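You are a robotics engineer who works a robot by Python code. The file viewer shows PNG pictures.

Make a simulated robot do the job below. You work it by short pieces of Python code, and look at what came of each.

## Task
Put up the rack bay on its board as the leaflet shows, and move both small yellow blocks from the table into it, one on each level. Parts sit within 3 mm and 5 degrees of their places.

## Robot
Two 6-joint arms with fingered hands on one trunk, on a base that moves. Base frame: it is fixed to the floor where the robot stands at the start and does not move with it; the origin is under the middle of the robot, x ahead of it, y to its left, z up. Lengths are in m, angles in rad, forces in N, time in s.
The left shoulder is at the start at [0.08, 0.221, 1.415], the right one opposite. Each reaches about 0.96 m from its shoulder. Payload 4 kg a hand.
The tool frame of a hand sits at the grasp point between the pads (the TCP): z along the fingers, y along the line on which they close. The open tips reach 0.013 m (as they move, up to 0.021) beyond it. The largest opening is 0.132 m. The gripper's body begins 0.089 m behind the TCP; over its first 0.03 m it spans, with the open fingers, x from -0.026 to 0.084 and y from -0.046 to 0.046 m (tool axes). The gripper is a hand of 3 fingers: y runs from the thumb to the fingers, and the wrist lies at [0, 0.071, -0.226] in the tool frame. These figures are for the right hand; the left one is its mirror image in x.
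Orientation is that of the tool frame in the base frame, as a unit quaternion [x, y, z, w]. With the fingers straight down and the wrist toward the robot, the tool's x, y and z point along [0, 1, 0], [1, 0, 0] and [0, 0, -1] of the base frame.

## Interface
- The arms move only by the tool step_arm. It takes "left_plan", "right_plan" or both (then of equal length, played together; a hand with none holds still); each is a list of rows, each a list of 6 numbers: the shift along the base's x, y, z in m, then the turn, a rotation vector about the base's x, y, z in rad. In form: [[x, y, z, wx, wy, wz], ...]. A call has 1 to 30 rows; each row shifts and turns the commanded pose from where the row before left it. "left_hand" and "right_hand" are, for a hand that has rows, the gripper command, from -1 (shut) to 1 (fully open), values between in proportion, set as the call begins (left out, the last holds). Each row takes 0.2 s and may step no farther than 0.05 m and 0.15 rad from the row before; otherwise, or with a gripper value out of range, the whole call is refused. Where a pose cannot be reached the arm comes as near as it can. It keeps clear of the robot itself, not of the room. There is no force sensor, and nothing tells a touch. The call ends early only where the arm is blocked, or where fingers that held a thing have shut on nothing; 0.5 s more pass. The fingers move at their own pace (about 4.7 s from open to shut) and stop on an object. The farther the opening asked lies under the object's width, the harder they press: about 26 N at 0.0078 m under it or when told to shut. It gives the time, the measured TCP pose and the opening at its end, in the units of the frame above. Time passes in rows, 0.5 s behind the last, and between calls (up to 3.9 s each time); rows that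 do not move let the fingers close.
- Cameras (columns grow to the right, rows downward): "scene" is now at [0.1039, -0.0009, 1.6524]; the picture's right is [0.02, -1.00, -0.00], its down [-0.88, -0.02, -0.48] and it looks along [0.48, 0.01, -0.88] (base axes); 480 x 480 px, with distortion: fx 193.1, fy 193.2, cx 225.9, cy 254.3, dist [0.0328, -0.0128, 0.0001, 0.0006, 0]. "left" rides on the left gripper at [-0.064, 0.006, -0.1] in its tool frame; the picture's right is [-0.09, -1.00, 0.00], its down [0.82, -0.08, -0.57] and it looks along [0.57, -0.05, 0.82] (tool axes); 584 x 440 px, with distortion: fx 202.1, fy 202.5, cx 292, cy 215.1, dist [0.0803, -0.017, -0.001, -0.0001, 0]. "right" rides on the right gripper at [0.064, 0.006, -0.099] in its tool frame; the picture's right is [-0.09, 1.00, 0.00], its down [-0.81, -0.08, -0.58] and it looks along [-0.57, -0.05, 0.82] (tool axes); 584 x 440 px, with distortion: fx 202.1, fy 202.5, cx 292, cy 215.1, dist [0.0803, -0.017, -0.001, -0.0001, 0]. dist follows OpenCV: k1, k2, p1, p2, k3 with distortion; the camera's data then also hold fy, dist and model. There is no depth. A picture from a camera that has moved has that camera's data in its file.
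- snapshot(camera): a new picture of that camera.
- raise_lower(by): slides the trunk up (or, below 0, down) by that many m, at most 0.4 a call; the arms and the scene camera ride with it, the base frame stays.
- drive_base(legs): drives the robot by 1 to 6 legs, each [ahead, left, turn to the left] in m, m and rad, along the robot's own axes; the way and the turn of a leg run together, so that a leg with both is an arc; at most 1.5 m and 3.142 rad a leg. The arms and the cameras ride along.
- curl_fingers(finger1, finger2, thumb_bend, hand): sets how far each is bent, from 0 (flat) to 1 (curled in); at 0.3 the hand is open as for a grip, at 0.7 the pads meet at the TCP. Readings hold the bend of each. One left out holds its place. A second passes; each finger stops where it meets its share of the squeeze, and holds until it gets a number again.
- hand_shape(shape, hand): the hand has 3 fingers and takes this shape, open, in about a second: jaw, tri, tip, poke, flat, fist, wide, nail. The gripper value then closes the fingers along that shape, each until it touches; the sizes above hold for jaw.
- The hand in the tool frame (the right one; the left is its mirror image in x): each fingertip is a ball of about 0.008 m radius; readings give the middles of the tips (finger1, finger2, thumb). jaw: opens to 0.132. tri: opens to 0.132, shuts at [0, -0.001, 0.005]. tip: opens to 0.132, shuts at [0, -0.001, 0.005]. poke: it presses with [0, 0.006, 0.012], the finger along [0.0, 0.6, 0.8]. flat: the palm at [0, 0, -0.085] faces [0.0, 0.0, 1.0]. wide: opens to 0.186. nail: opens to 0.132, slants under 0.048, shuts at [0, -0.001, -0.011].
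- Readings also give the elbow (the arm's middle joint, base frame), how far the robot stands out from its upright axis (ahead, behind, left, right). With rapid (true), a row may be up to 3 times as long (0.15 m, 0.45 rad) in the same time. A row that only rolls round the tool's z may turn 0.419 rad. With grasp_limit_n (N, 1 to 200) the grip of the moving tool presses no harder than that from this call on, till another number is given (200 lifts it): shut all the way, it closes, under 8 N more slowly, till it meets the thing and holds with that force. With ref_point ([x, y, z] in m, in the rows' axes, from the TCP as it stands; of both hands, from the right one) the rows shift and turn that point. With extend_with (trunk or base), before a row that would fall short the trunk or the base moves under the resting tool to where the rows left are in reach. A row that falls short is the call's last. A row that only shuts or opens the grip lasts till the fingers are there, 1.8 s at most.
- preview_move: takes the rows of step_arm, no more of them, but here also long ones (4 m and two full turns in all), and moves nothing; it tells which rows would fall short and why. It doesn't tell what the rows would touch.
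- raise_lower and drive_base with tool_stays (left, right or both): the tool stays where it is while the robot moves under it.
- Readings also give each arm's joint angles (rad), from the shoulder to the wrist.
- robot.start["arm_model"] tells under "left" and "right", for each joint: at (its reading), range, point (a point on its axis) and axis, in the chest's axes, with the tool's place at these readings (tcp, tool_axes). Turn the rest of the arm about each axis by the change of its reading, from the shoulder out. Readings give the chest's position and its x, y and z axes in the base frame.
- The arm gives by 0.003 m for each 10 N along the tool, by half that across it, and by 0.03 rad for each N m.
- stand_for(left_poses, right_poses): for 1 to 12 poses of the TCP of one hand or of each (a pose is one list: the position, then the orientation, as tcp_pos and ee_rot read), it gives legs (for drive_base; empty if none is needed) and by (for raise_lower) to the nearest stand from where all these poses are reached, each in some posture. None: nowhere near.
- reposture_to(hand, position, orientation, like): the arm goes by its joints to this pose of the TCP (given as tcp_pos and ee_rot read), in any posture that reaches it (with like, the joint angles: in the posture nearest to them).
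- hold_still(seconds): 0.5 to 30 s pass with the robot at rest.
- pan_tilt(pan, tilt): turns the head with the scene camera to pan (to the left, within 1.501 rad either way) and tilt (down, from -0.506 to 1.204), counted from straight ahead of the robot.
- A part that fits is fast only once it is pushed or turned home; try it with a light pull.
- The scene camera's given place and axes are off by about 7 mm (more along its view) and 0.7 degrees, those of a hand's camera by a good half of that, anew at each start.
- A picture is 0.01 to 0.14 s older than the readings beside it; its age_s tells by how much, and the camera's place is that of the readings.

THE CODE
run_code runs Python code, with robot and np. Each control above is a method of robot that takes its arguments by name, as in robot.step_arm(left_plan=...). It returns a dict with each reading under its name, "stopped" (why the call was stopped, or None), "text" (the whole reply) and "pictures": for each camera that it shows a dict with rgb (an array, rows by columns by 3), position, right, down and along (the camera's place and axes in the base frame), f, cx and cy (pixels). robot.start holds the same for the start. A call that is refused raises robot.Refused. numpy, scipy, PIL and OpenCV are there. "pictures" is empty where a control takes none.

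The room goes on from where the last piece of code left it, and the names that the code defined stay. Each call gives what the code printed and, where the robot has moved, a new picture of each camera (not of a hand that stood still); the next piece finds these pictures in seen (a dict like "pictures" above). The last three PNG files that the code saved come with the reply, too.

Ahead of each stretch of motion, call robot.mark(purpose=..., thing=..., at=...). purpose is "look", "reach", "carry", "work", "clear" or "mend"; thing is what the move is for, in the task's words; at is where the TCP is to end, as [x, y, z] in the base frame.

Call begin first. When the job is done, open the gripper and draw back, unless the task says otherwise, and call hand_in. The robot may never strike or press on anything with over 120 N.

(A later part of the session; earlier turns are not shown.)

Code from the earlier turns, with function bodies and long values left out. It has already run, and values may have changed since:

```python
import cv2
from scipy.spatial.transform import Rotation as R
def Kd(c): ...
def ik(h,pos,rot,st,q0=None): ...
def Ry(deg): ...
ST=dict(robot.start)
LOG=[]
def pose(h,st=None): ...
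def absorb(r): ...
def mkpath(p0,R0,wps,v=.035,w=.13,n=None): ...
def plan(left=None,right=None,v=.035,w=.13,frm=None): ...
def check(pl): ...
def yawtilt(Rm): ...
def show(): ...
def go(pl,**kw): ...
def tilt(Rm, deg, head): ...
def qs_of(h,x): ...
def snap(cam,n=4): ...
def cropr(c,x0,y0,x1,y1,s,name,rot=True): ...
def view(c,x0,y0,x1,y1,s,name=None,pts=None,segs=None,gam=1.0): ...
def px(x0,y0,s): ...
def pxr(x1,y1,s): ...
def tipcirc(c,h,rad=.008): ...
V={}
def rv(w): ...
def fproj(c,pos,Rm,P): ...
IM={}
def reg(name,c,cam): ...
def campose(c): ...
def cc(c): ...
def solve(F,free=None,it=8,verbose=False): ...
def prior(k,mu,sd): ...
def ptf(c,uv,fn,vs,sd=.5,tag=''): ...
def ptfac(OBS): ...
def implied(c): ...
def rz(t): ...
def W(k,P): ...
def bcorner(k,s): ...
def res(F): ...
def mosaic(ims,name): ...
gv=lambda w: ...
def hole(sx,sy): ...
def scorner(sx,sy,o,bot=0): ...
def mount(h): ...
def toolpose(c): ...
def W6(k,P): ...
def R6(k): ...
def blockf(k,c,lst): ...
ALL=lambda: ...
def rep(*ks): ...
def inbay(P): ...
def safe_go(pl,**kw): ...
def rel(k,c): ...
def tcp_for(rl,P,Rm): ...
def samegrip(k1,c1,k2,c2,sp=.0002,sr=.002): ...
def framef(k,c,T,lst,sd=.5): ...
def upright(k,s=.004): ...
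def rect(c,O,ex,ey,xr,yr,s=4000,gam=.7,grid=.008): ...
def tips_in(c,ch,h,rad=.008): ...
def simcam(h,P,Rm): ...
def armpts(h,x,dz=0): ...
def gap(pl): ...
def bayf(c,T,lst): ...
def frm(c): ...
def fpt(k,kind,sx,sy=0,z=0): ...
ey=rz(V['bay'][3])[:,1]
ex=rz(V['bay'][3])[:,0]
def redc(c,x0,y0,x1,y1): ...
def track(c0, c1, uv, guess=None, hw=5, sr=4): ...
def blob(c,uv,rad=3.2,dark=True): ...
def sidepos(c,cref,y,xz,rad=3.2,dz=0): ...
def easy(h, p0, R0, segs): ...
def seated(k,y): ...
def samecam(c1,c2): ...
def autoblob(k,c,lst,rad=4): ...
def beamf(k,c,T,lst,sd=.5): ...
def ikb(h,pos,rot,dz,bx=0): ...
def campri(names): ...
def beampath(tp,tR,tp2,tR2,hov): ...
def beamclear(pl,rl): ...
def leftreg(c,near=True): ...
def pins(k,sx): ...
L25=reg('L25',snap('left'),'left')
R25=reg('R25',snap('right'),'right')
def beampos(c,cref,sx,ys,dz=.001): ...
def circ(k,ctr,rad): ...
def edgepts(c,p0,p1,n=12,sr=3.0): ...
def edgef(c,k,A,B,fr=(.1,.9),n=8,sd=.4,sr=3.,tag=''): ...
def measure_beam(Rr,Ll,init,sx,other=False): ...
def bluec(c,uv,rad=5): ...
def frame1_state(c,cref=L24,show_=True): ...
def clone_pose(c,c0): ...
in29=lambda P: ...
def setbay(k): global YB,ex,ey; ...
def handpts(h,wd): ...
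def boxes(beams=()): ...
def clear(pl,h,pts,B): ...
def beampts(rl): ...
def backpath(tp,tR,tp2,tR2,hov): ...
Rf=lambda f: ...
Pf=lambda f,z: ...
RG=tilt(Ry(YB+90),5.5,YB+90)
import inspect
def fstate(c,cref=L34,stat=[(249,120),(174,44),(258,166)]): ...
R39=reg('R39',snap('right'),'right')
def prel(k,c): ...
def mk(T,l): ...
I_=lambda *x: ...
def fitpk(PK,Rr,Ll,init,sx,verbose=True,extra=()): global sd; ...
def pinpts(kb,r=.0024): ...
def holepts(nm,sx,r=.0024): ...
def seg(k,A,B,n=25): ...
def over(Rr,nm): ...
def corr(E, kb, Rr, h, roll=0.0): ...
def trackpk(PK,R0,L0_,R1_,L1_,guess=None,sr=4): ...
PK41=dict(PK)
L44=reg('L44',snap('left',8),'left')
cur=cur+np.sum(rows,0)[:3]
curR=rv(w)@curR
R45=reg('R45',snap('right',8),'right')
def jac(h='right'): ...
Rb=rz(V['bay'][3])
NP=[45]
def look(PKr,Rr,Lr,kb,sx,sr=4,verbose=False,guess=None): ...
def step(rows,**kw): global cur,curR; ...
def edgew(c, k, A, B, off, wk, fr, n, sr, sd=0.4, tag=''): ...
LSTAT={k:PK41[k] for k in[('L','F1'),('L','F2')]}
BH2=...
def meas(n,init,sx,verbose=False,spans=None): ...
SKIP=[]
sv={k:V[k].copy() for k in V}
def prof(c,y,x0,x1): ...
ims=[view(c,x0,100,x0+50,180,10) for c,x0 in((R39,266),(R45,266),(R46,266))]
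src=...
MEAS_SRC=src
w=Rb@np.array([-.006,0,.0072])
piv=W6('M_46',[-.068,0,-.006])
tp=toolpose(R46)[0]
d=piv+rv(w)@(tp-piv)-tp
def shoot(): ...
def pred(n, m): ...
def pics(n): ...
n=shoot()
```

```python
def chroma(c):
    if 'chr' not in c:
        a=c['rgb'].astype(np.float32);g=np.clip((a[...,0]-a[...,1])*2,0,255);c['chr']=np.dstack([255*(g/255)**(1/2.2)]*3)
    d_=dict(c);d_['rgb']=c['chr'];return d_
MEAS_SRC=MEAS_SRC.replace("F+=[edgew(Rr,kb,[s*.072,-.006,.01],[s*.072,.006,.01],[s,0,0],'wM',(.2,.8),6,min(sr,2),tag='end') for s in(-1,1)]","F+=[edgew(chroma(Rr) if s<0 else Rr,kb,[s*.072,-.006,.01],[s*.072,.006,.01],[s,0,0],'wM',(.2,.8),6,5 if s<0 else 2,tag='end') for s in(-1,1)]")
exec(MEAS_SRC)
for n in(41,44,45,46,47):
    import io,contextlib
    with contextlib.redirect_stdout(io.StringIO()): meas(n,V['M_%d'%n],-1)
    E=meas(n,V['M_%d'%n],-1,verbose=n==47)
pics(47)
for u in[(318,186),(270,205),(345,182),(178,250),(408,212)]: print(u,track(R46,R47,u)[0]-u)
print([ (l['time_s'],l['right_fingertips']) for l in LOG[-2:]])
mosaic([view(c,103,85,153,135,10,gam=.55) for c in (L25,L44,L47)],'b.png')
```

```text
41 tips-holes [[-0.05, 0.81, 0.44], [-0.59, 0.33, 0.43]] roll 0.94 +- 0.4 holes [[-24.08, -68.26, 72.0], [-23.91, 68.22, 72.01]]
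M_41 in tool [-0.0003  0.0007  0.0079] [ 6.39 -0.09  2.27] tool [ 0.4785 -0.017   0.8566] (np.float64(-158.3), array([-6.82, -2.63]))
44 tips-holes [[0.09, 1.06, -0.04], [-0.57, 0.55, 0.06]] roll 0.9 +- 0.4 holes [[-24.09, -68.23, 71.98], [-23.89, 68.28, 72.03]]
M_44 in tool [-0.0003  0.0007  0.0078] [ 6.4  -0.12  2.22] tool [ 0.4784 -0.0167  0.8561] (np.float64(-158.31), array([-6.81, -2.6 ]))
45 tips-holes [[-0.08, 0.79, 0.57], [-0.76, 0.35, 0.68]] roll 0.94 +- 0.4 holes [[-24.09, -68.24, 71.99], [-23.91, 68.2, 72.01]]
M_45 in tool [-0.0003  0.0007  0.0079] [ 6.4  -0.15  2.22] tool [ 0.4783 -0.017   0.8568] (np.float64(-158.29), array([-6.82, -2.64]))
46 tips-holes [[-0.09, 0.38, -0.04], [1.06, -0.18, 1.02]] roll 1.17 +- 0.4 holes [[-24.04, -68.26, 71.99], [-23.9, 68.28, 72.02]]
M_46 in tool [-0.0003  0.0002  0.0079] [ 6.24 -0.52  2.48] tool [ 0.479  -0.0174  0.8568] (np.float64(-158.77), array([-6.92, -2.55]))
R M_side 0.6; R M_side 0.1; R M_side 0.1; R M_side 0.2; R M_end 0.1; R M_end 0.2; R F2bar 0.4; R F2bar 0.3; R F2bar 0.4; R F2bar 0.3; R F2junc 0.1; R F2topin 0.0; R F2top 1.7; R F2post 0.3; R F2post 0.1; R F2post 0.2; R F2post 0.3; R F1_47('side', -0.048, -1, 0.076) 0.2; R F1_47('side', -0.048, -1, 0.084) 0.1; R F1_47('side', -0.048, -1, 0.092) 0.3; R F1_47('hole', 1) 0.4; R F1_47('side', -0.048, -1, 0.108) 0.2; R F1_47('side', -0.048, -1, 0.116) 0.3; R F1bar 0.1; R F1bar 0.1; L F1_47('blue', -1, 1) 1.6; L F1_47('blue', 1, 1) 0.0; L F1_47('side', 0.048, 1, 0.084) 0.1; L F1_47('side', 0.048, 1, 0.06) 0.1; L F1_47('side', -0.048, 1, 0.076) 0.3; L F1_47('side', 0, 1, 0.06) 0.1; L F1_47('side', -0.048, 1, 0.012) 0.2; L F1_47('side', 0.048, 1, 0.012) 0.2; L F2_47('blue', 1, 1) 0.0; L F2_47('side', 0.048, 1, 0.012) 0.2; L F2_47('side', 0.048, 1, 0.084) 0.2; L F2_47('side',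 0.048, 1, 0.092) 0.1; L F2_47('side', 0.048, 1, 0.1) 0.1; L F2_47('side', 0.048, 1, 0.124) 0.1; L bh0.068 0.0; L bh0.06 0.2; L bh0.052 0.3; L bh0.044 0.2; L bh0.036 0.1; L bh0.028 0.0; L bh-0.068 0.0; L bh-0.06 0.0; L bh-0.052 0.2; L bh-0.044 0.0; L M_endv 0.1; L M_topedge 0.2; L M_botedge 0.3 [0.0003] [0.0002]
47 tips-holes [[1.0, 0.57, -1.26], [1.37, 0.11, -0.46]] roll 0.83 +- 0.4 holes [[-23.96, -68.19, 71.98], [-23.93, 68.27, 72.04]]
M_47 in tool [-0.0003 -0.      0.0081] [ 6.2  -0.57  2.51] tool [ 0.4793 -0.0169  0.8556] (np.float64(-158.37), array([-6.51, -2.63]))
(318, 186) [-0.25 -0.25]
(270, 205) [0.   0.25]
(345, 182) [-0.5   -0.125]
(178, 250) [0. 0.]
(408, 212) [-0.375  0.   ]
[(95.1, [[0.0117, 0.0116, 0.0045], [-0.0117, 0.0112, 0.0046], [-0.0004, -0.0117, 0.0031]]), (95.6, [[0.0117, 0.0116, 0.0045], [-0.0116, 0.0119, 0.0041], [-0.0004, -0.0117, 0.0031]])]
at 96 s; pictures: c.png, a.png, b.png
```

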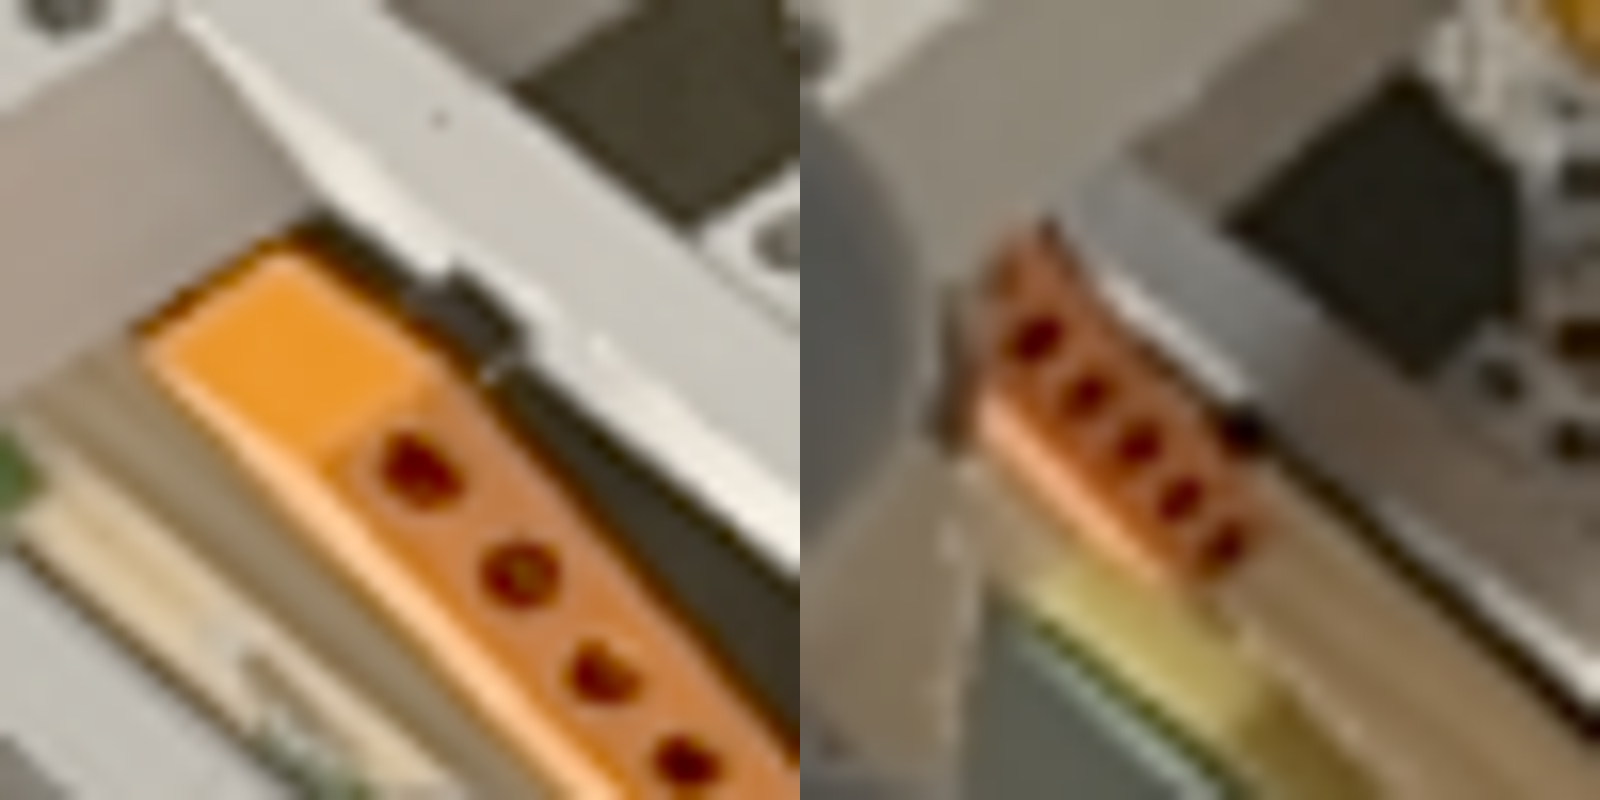

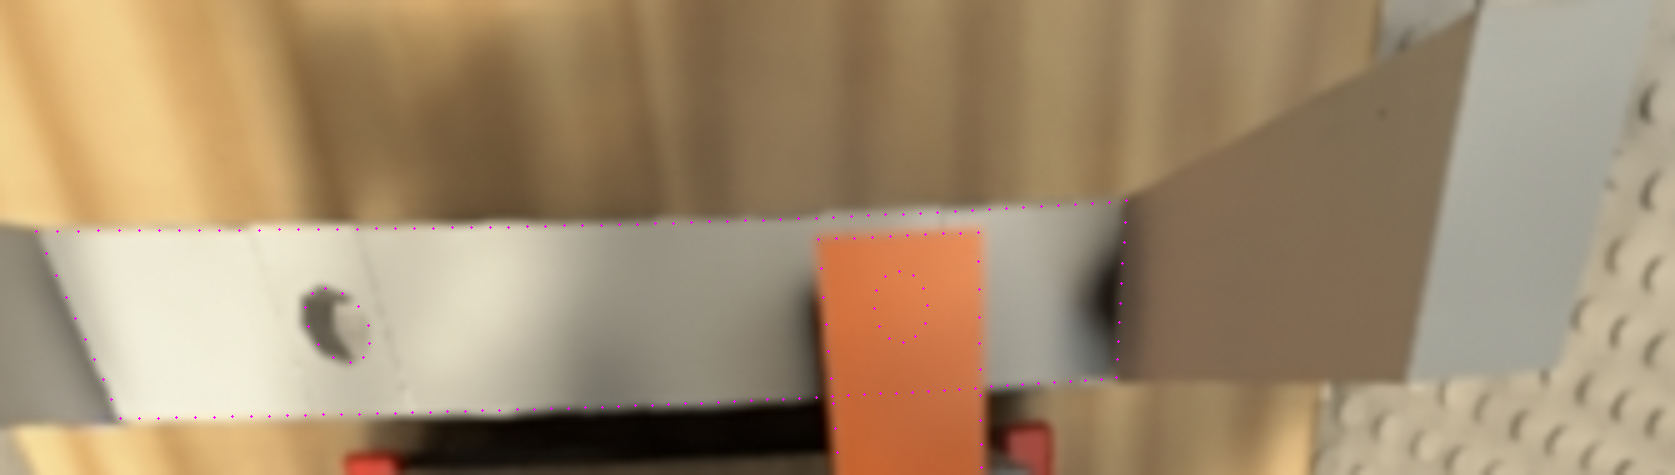

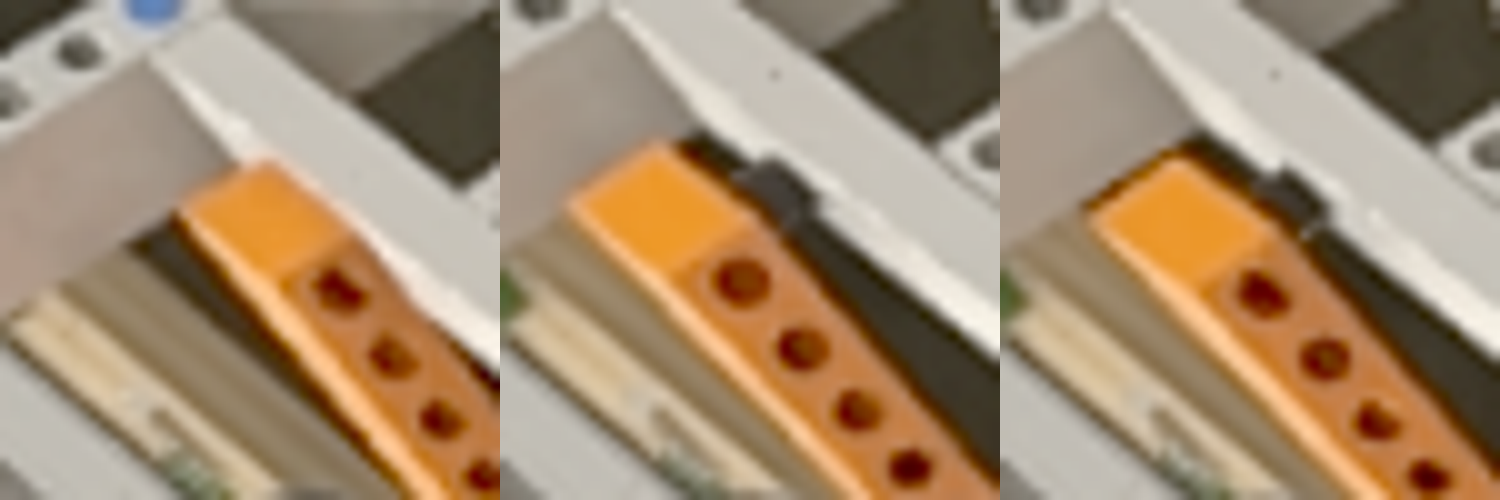

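```python
def meas2(n,m,sx,**kw):
    with contextlib.redirect_stdout(io.StringIO()): meas(n,pred(n,m),sx)
    return meas(n,V['M_%d'%n],sx,**kw)
n=shoot();E=meas2(n,47,-1)
if abs(E[:,0].mean()-.00118)<.0003:
    d=Rb@np.array([-.00115,-.0003,-.0002])
    step([np.r_[d,0,0,0]])
    n=shoot();E=meas2(n,n-1,-1);pics(n)
```

```text
48 95.6 cmd [ 0.478  -0.0177  0.8554] (np.float64(-158.59), array([-6.73, -2.85])) read [0.4786, -0.0166, 0.855] [-0.785, -0.298, 0.0, 1.815, -0.267, -0.993, -2.646] 0.0101
48 tips-holes [[0.99, 0.57, -1.26], [1.36, 0.1, -0.46]] roll 0.86 +- 0.4 holes [[-23.96, -68.19, 71.98], [-23.92, 68.27, 72.04]]
M_48 in tool [-0.0003 -0.      0.0081] [ 6.18 -0.57  2.51] tool [ 0.4793 -0.0169  0.8556] (np.float64(-158.37), array([-6.51, -2.62]))
49 96.0 cmd [ 0.477  -0.0184  0.8552] (np.float64(-158.59), array([-6.73, -2.85])) read [0.4783, -0.018, 0.8561] [-0.787, -0.302, 0.0, 1.819, -0.267, -0.995, -2.646] 0.0101
49 tips-holes [[0.01, 0.24, -0.96], [-0.05, -0.29, -0.02]] roll 0.8 +- 0.4 holes [[-24.05, -68.28, 71.99], [-23.9, 68.25, 72.03]]
M_49 in tool [-0.0003 -0.0001  0.008 ] [ 6.2  -0.66  2.46] tool [ 0.4782 -0.0178  0.8559] (np.float64(-158.29), array([-6.45, -2.65]))
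at 96 s; pictures: scene, c.png, a.png
```

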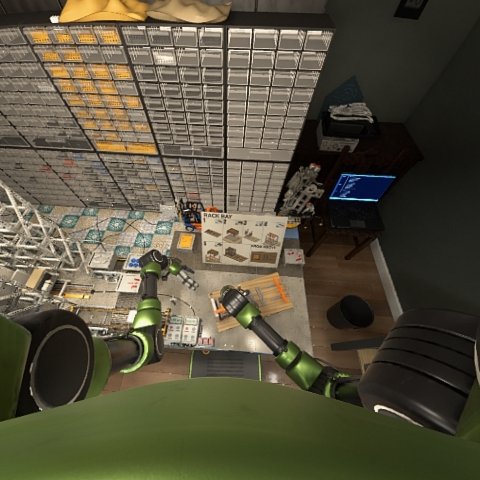

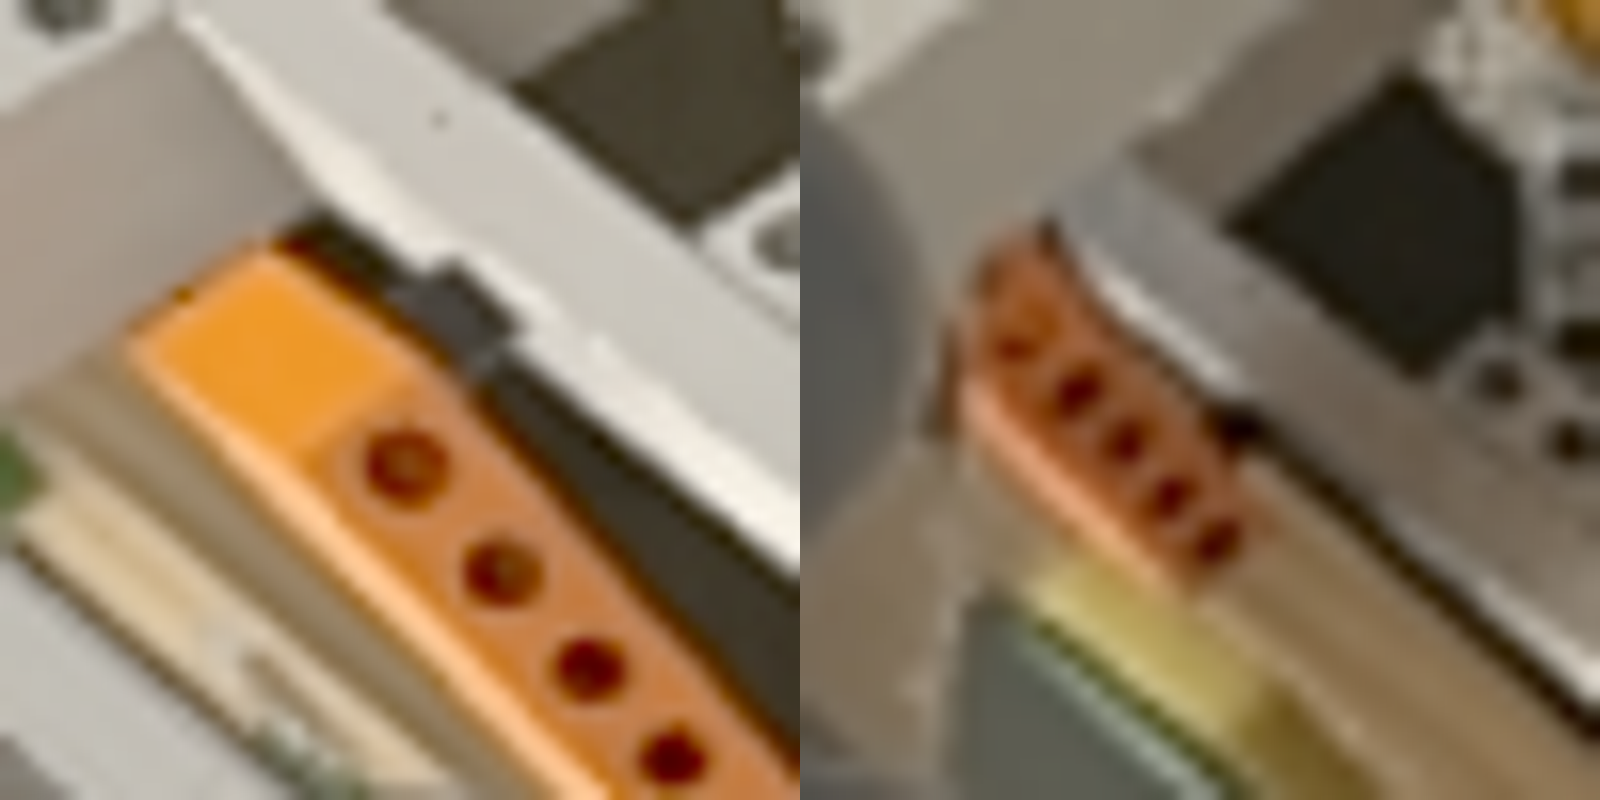

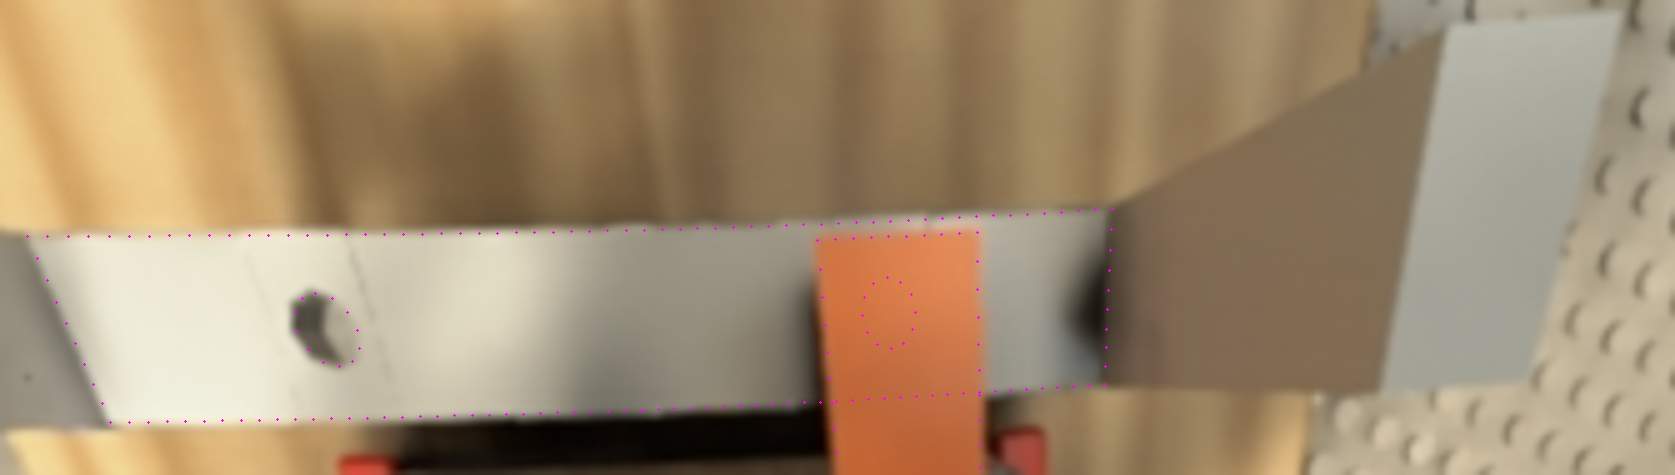

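```python
robot.mark(purpose='work',thing='first orange beam',at=[0.4782,-0.0178,0.8498])
step([[0,0,-.0015,0,0,0]]*3)
n=shoot();E=meas2(n,n-1,-1);pics(n)
```

```text
50 96.9 cmd [ 0.477  -0.0184  0.8507] (np.float64(-158.59), array([-6.73, -2.85])) read [0.4781, -0.018, 0.8518] [-0.784, -0.3, 0.0, 1.805, -0.269, -0.981, -2.644] 0.0101
50 tips-holes [[0.43, 0.26, -6.48], [0.6, -0.19, -4.28]] roll 1.09 +- 0.4 holes [[-24.2, -68.39, 72.01], [-23.88, 68.05, 71.97]]
M_50 in tool [-0.0003 -0.0003  0.0085] [ 6.14 -1.23  2.53] tool [ 0.4786 -0.0178  0.8515] (np.float64(-158.35), array([-6.64, -2.78]))
at 97 s; pictures: scene, right, c.png, a.png
```

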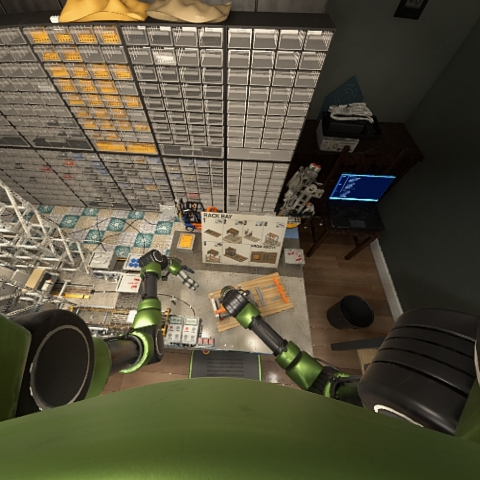

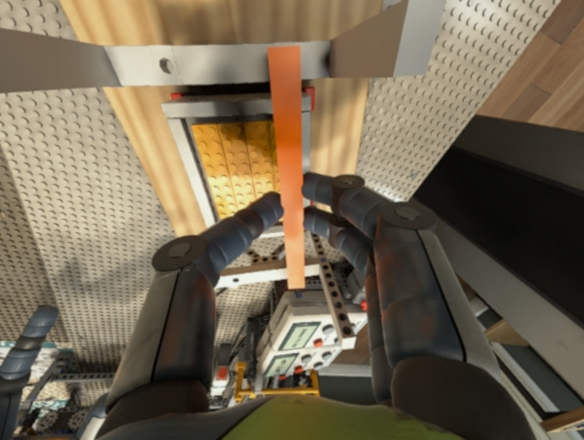

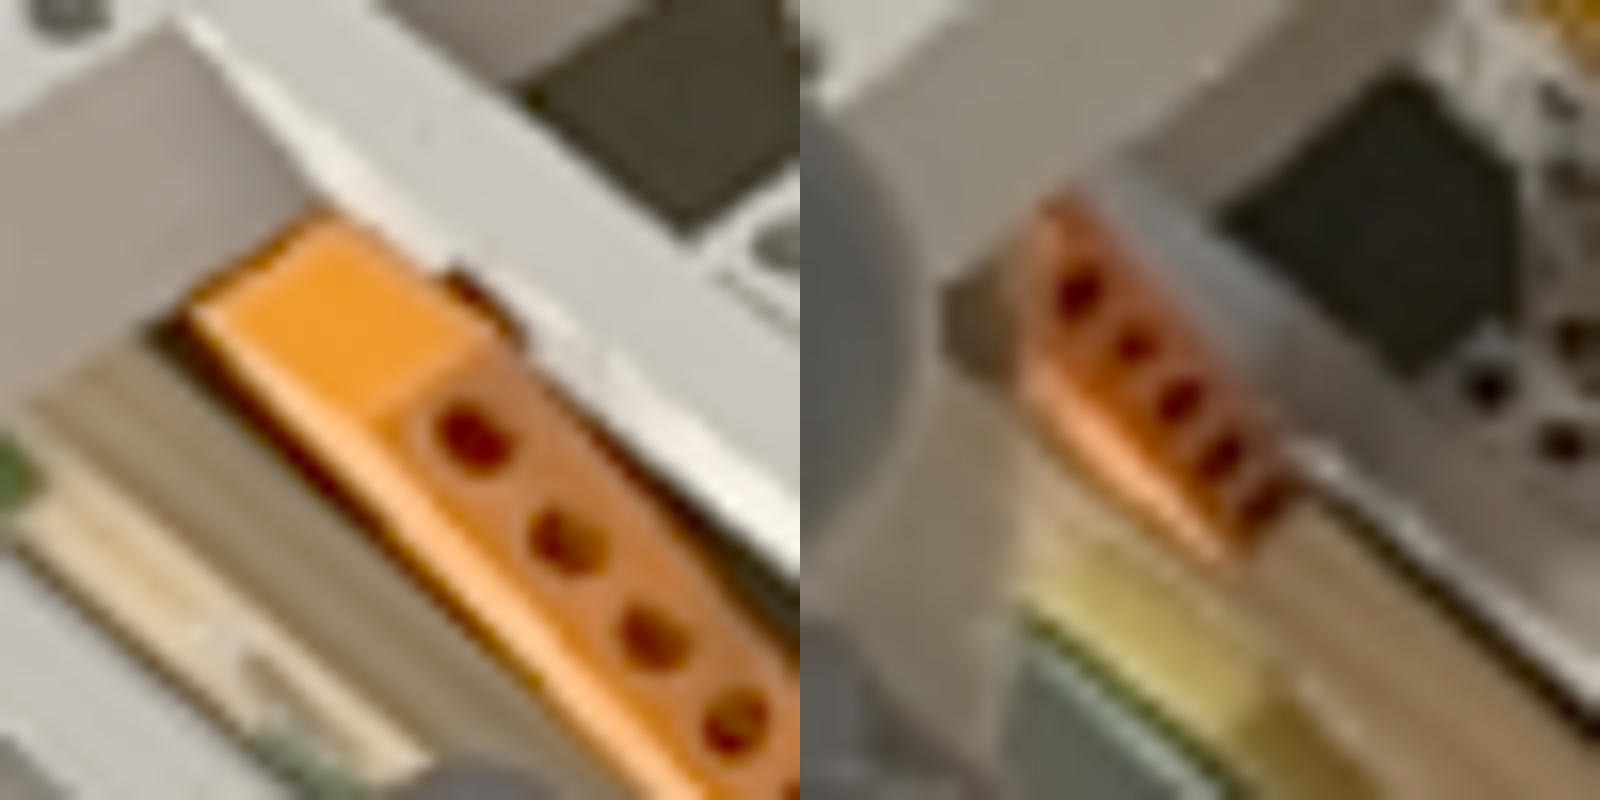

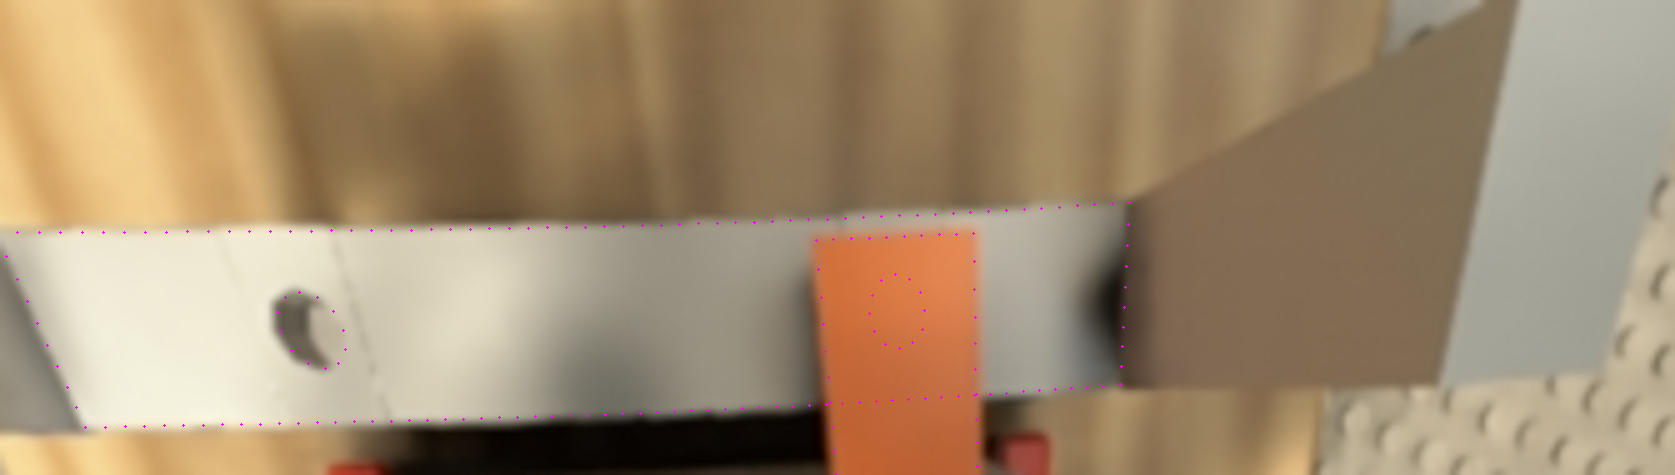

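```python
w=Rb@np.array([-.012,0,0]);d=-.0005*ex
step([np.r_[d*.6+[0,0,-.002],w],np.r_[d*.4+[0,0,-.0025],0,0,0],[0,0,-.0025,0,0,0]])
n=shoot();E=meas2(n,n-1,-1);pics(n);fstate(IM['L%d'%n])
view(IM['L%d'%n],90,30,290,240,5,'b.png')
```

```text
51 98.0 cmd [ 0.4765 -0.0185  0.8437] (np.float64(-158.68), array([-6.51, -3.49])) read [0.479, -0.018, 0.8492] [-0.798, -0.29, 0.0, 1.787, -0.29, -0.986, -2.628] 0.0106
51 tips-holes [[0.19, 0.17, -6.8], [0.22, -0.24, -6.84]] roll 0.83 +- 0.4 holes [[-24.17, -68.17, 71.97], [-23.84, 68.23, 72.03]]
M_51 in tool [-0.0003  0.0002  0.0072] [ 6.31 -1.13  2.58] tool [ 0.4785 -0.0175  0.8487] (np.float64(-158.36), array([-6.29, -3.51]))
L51 cam shift [ 0.   -0.88] F1 foot near/far [[-0.5, 0.1], [-0.2, -0.1]] bar far [-0.0, 0.4] | F2 foot, bar, top [[-0.3, 0.4], [0.1, 0.7], [0.3, 0.7]]
at 98 s; pictures: scene, c.png, a.png, b.png
```

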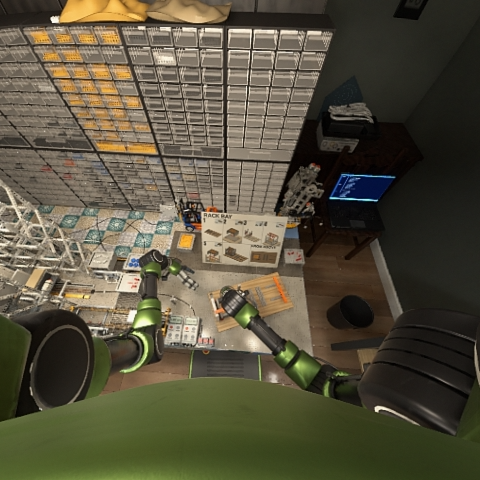

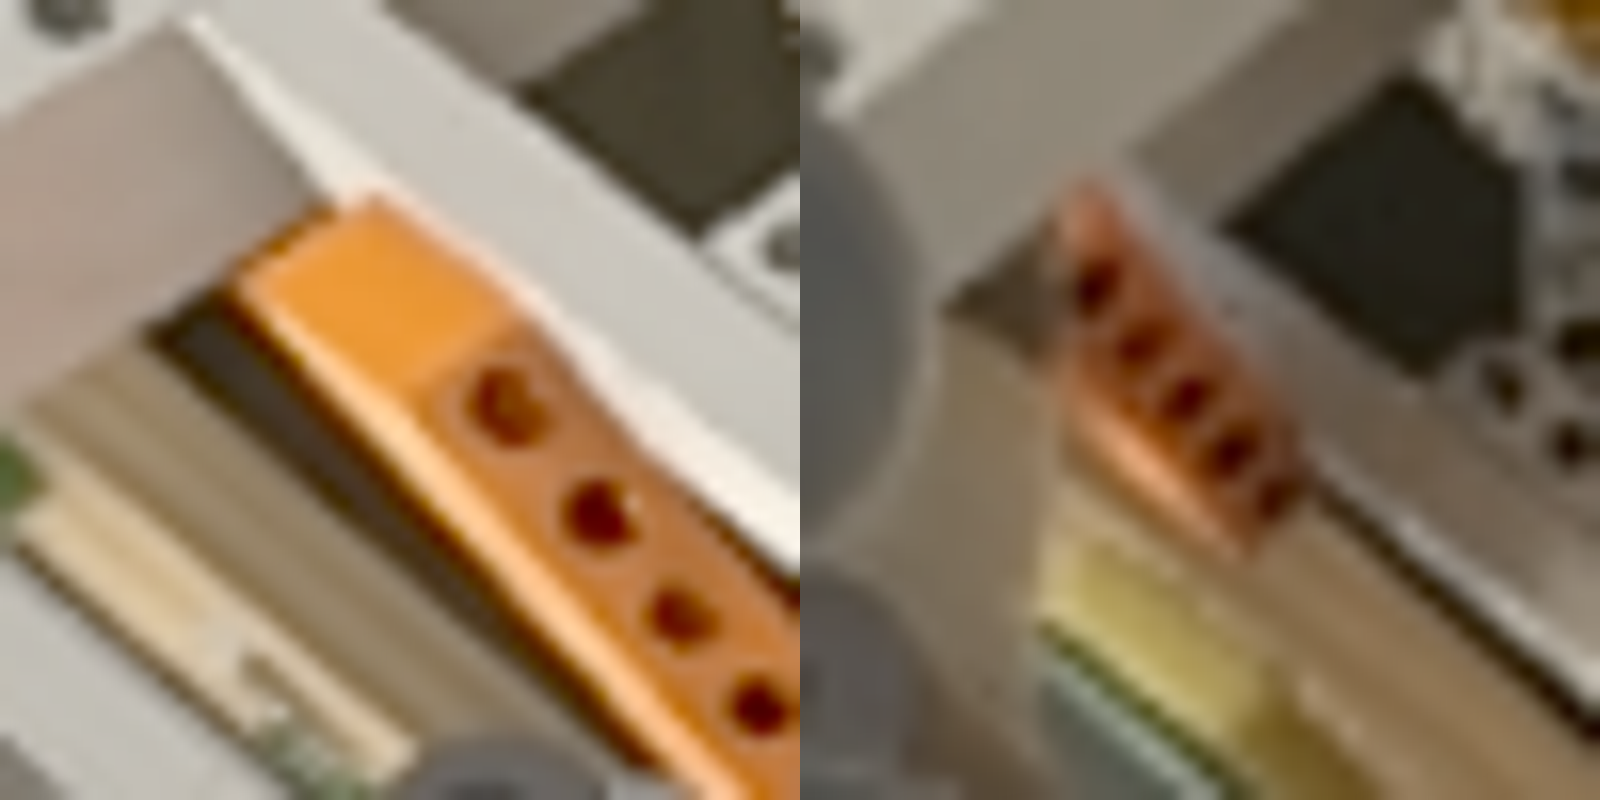

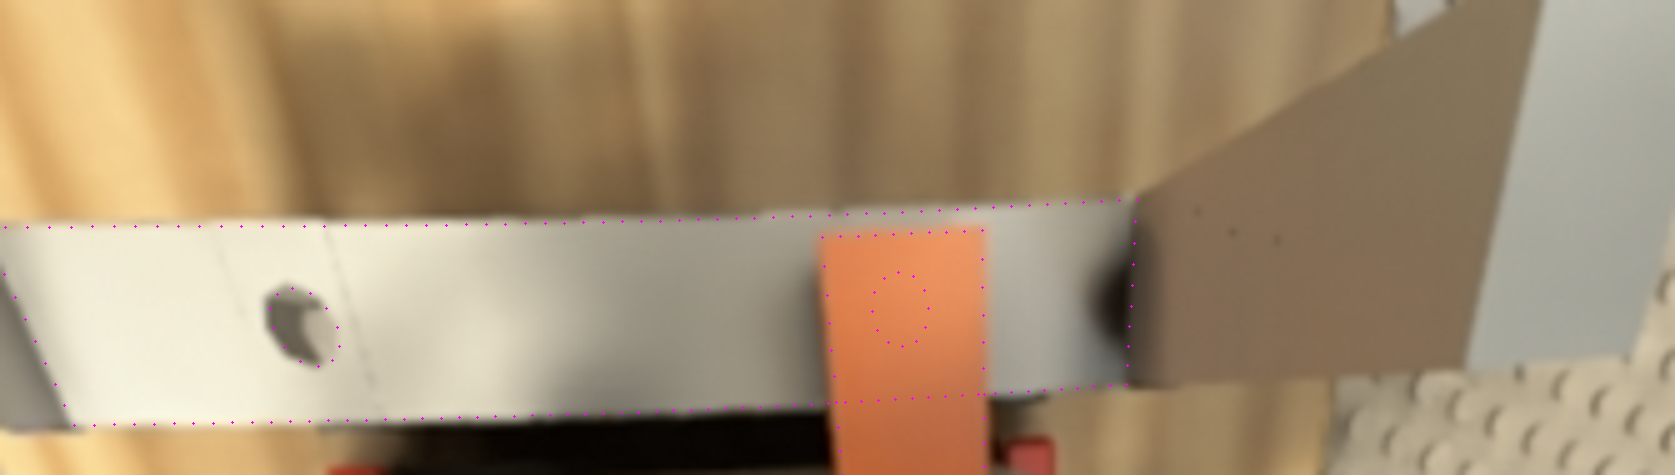

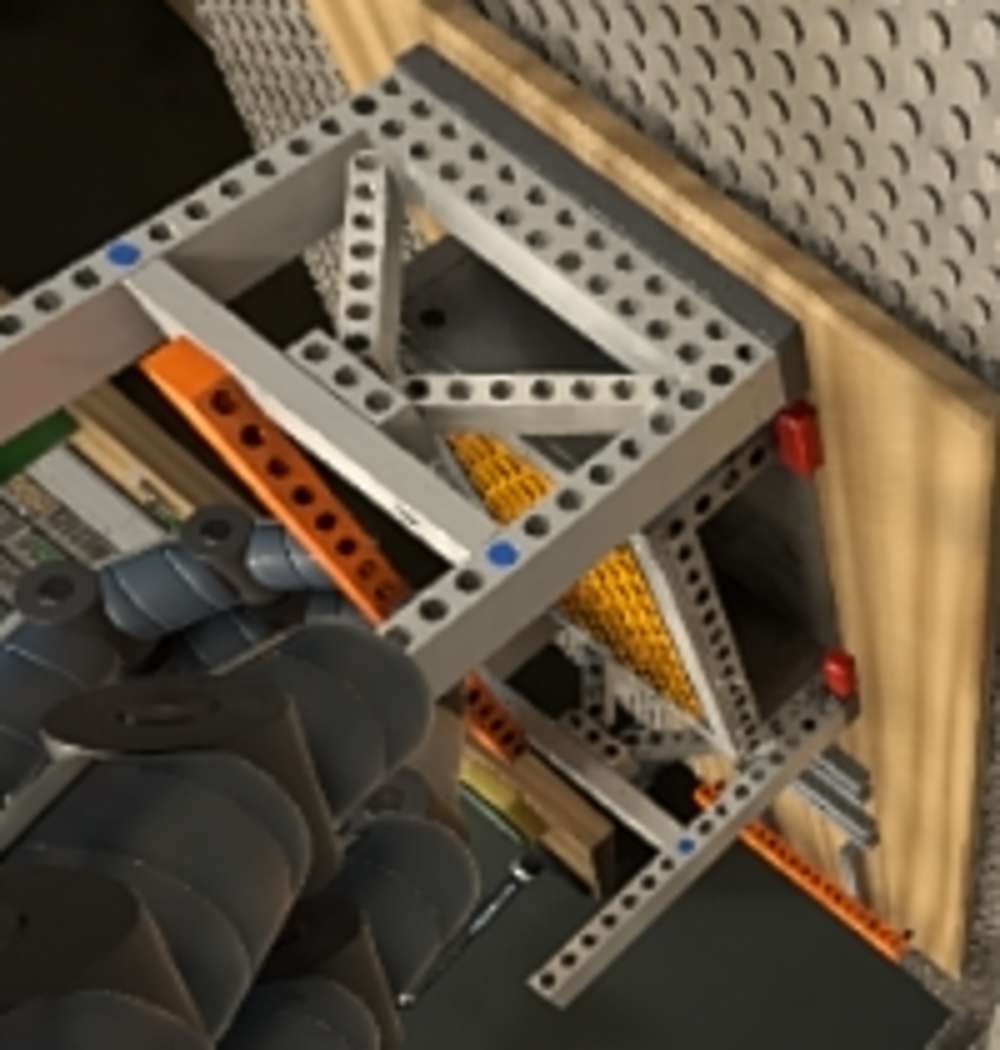

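```python
step([np.r_[.0001*ex+[0,0,.0035],0,0,0],[0,0,.0032,0,0,0]])
n=shoot();E=meas2(n,n-1,-1);pics(n);fstate(IM['L%d'%n]);None
```

```text
52 98.6 cmd [ 0.4766 -0.0185  0.8504] (np.float64(-158.68), array([-6.51, -3.49])) read [0.4794, -0.0173, 0.8507] [-0.796, -0.291, 0.0, 1.794, -0.286, -0.995, -2.632] 0.0103
52 tips-holes [[0.4, 0.15, -6.43], [0.56, -0.15, -6.52]] roll 1.31 +- 0.4 holes [[-24.16, -68.23, 72.01], [-23.86, 68.07, 71.98]]
M_52 in tool [-0.0003 -0.0002  0.008 ] [ 6.02 -1.13  2.5 ] tool [ 0.4786 -0.0175  0.8499] (np.float64(-158.48), array([-6.46, -3.61]))
L52 cam shift [-0.62 -1.  ] F1 foot near/far [[-0.7, -0.2], [-0.6, -0.4]] bar far [-0.4, 0.2] | F2 foot, bar, top [[-0.2, -0.1], [0.1, 0.3], [0.5, 0.5]]
at 99 s; pictures: scene, c.png, a.png
```

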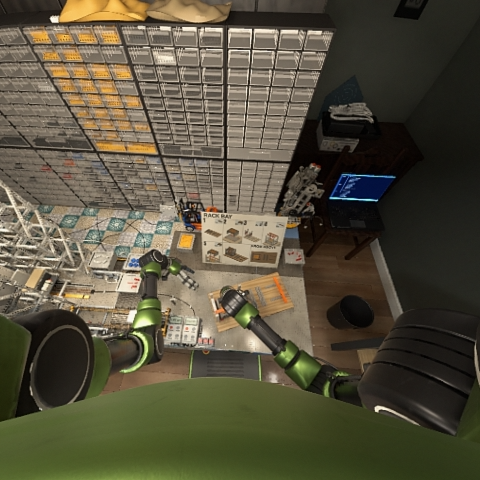

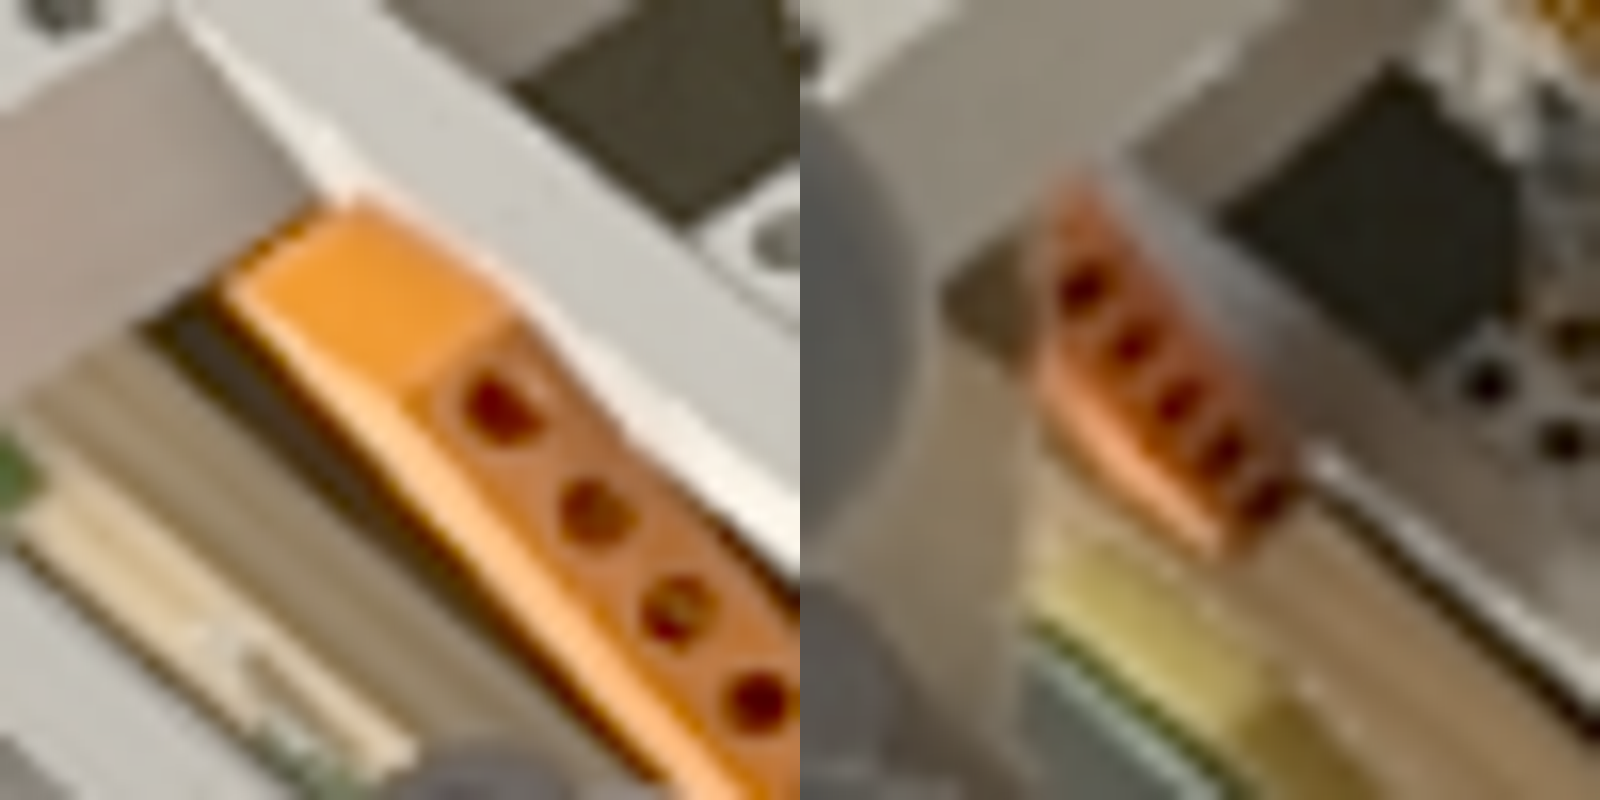

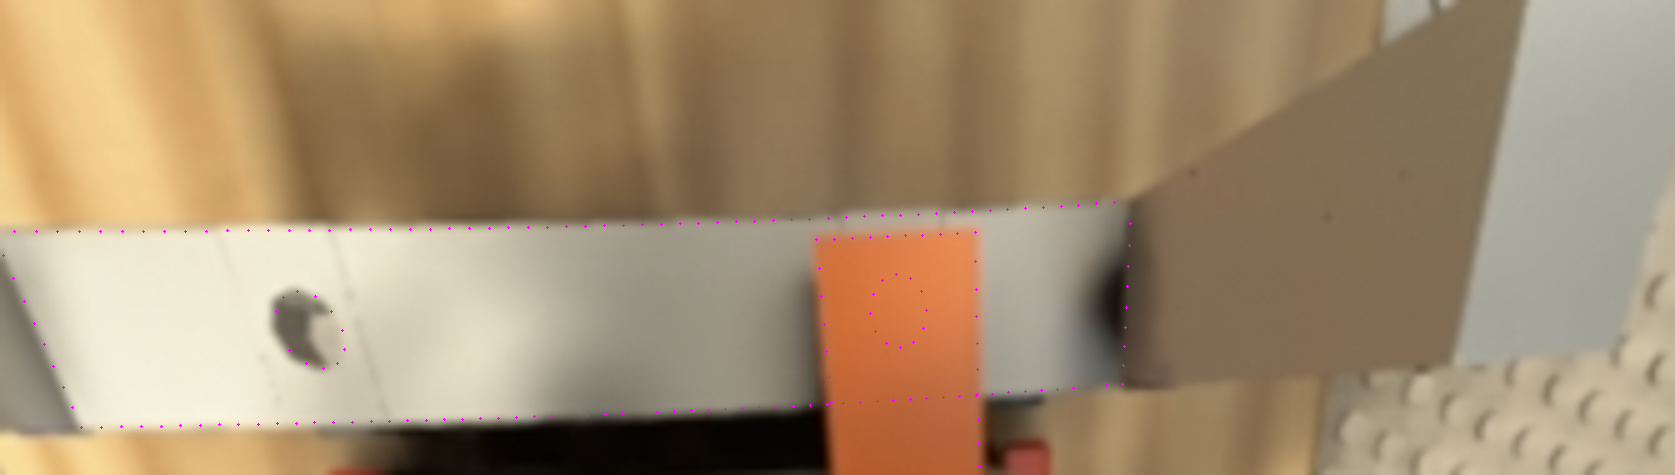

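```python
g=W6('M2_38',[0,0,.0047])-RG@[0,0,.004];print(g)
off=np.array([.0009,.0002,.0005]) # real minus commanded, seen so far
pl=backpath(cur,curR,g-off*[1,0,0],RG,.022)
cl=clear(pl,'right',handpts('right',.025),boxes(beams=(-1,)));print(cl);check(pl)
assert cl[3:].min()>10
robot.mark(purpose='clear',thing='first orange beam',at=[float(cur[0]),float(cur[1]),.922])
step([[0]*6],right_hand=gv(.024));assert ST['right_gripper_width']>.02
n=shoot();ROLL=[7.2,.3];E=meas2(n,n-1,-1)
robot.mark(purpose='reach',thing='second orange beam',at=[float(x) for x in g])
safe_go(pl);cur=pl['right'][1][-1].copy();curR=RG.copy()
n=shoot();fstate(IM['L%d'%n])
view(IM['R%d'%n],100,20,400,320,4,'a.png');view(IM['L%d'%n],90,30,290,240,5,'b.png')
```

```text
[ 0.5929 -0.277   0.7788]
[  5   5   7  20  35  42  45  43  42  36  31  26  25  26  28  29  34  44  55  66  79  89 101 110 119 126 135 143 150 153 155 155 154 154 154]
right 17 min [-0.78 -0.33 -0.    1.46 -0.6  -1.31 -2.7 ] max [ 0.04 -0.1   0.    2.07 -0.25 -0.99 -1.76] end [ 0.04 -0.1   0.    1.46 -0.6  -1.19 -1.76]
every row is in reach
right fingertips at the last pose, as now bent (base frame): [[0.578, -0.269, 0.798], [0.601, -0.262, 0.798], [0.597, -0.287, 0.797]]
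53 99.9 cmd [ 0.4766 -0.0185  0.8504] (np.float64(-158.68), array([-6.51, -3.49])) read [0.4791, -0.0171, 0.8512] [-0.798, -0.291, 0.0, 1.798, -0.286, -0.998, -2.634] 0.0249
53 tips-holes [[0.13, 0.12, -7.11], [0.27, -0.2, -6.82]] roll 0.05 +- 0.3 holes [[-24.08, -68.17, 72.0], [-23.86, 68.14, 72.01]]
M_53 in tool [-0.0006 -0.0003  0.0098] [ 7.37 -1.27  2.55] tool [ 0.4785 -0.0178  0.8512] (np.float64(-158.4), array([-6.53, -3.64]))
left [0.6142 0.1664 0.8475] (np.float64(-162.09), array([-14.77, -41.23])) 0.1208 [0.34, 0.34, 0.34]
right [ 0.5934 -0.2762  0.8019] (np.float64(109.47), array([-2.11,  4.87])) 0.0235 [0.63, 0.63, 0.62]
t 103.7 stopped None chest [0.1723, 0.0001, 1.5144]
54 103.7 cmd [ 0.592  -0.277   0.8008] (np.float64(109.26), array([-1.81,  5.18])) read [0.5934, -0.2762, 0.8019] [0.028, -0.103, 0.0, 1.475, -0.607, -1.204, -1.765] 0.0235
L54 cam shift [-0.12 -1.  ] F1 foot near/far [[-0.6, -0.0], [-0.5, -0.3]] bar far [-0.3, 0.2] | F2 foot, bar, top [[-0.4, 0.2], [0.1, 0.6], [0.2, 0.7]]
at 104 s; pictures: scene, right, a.png, b.png
```

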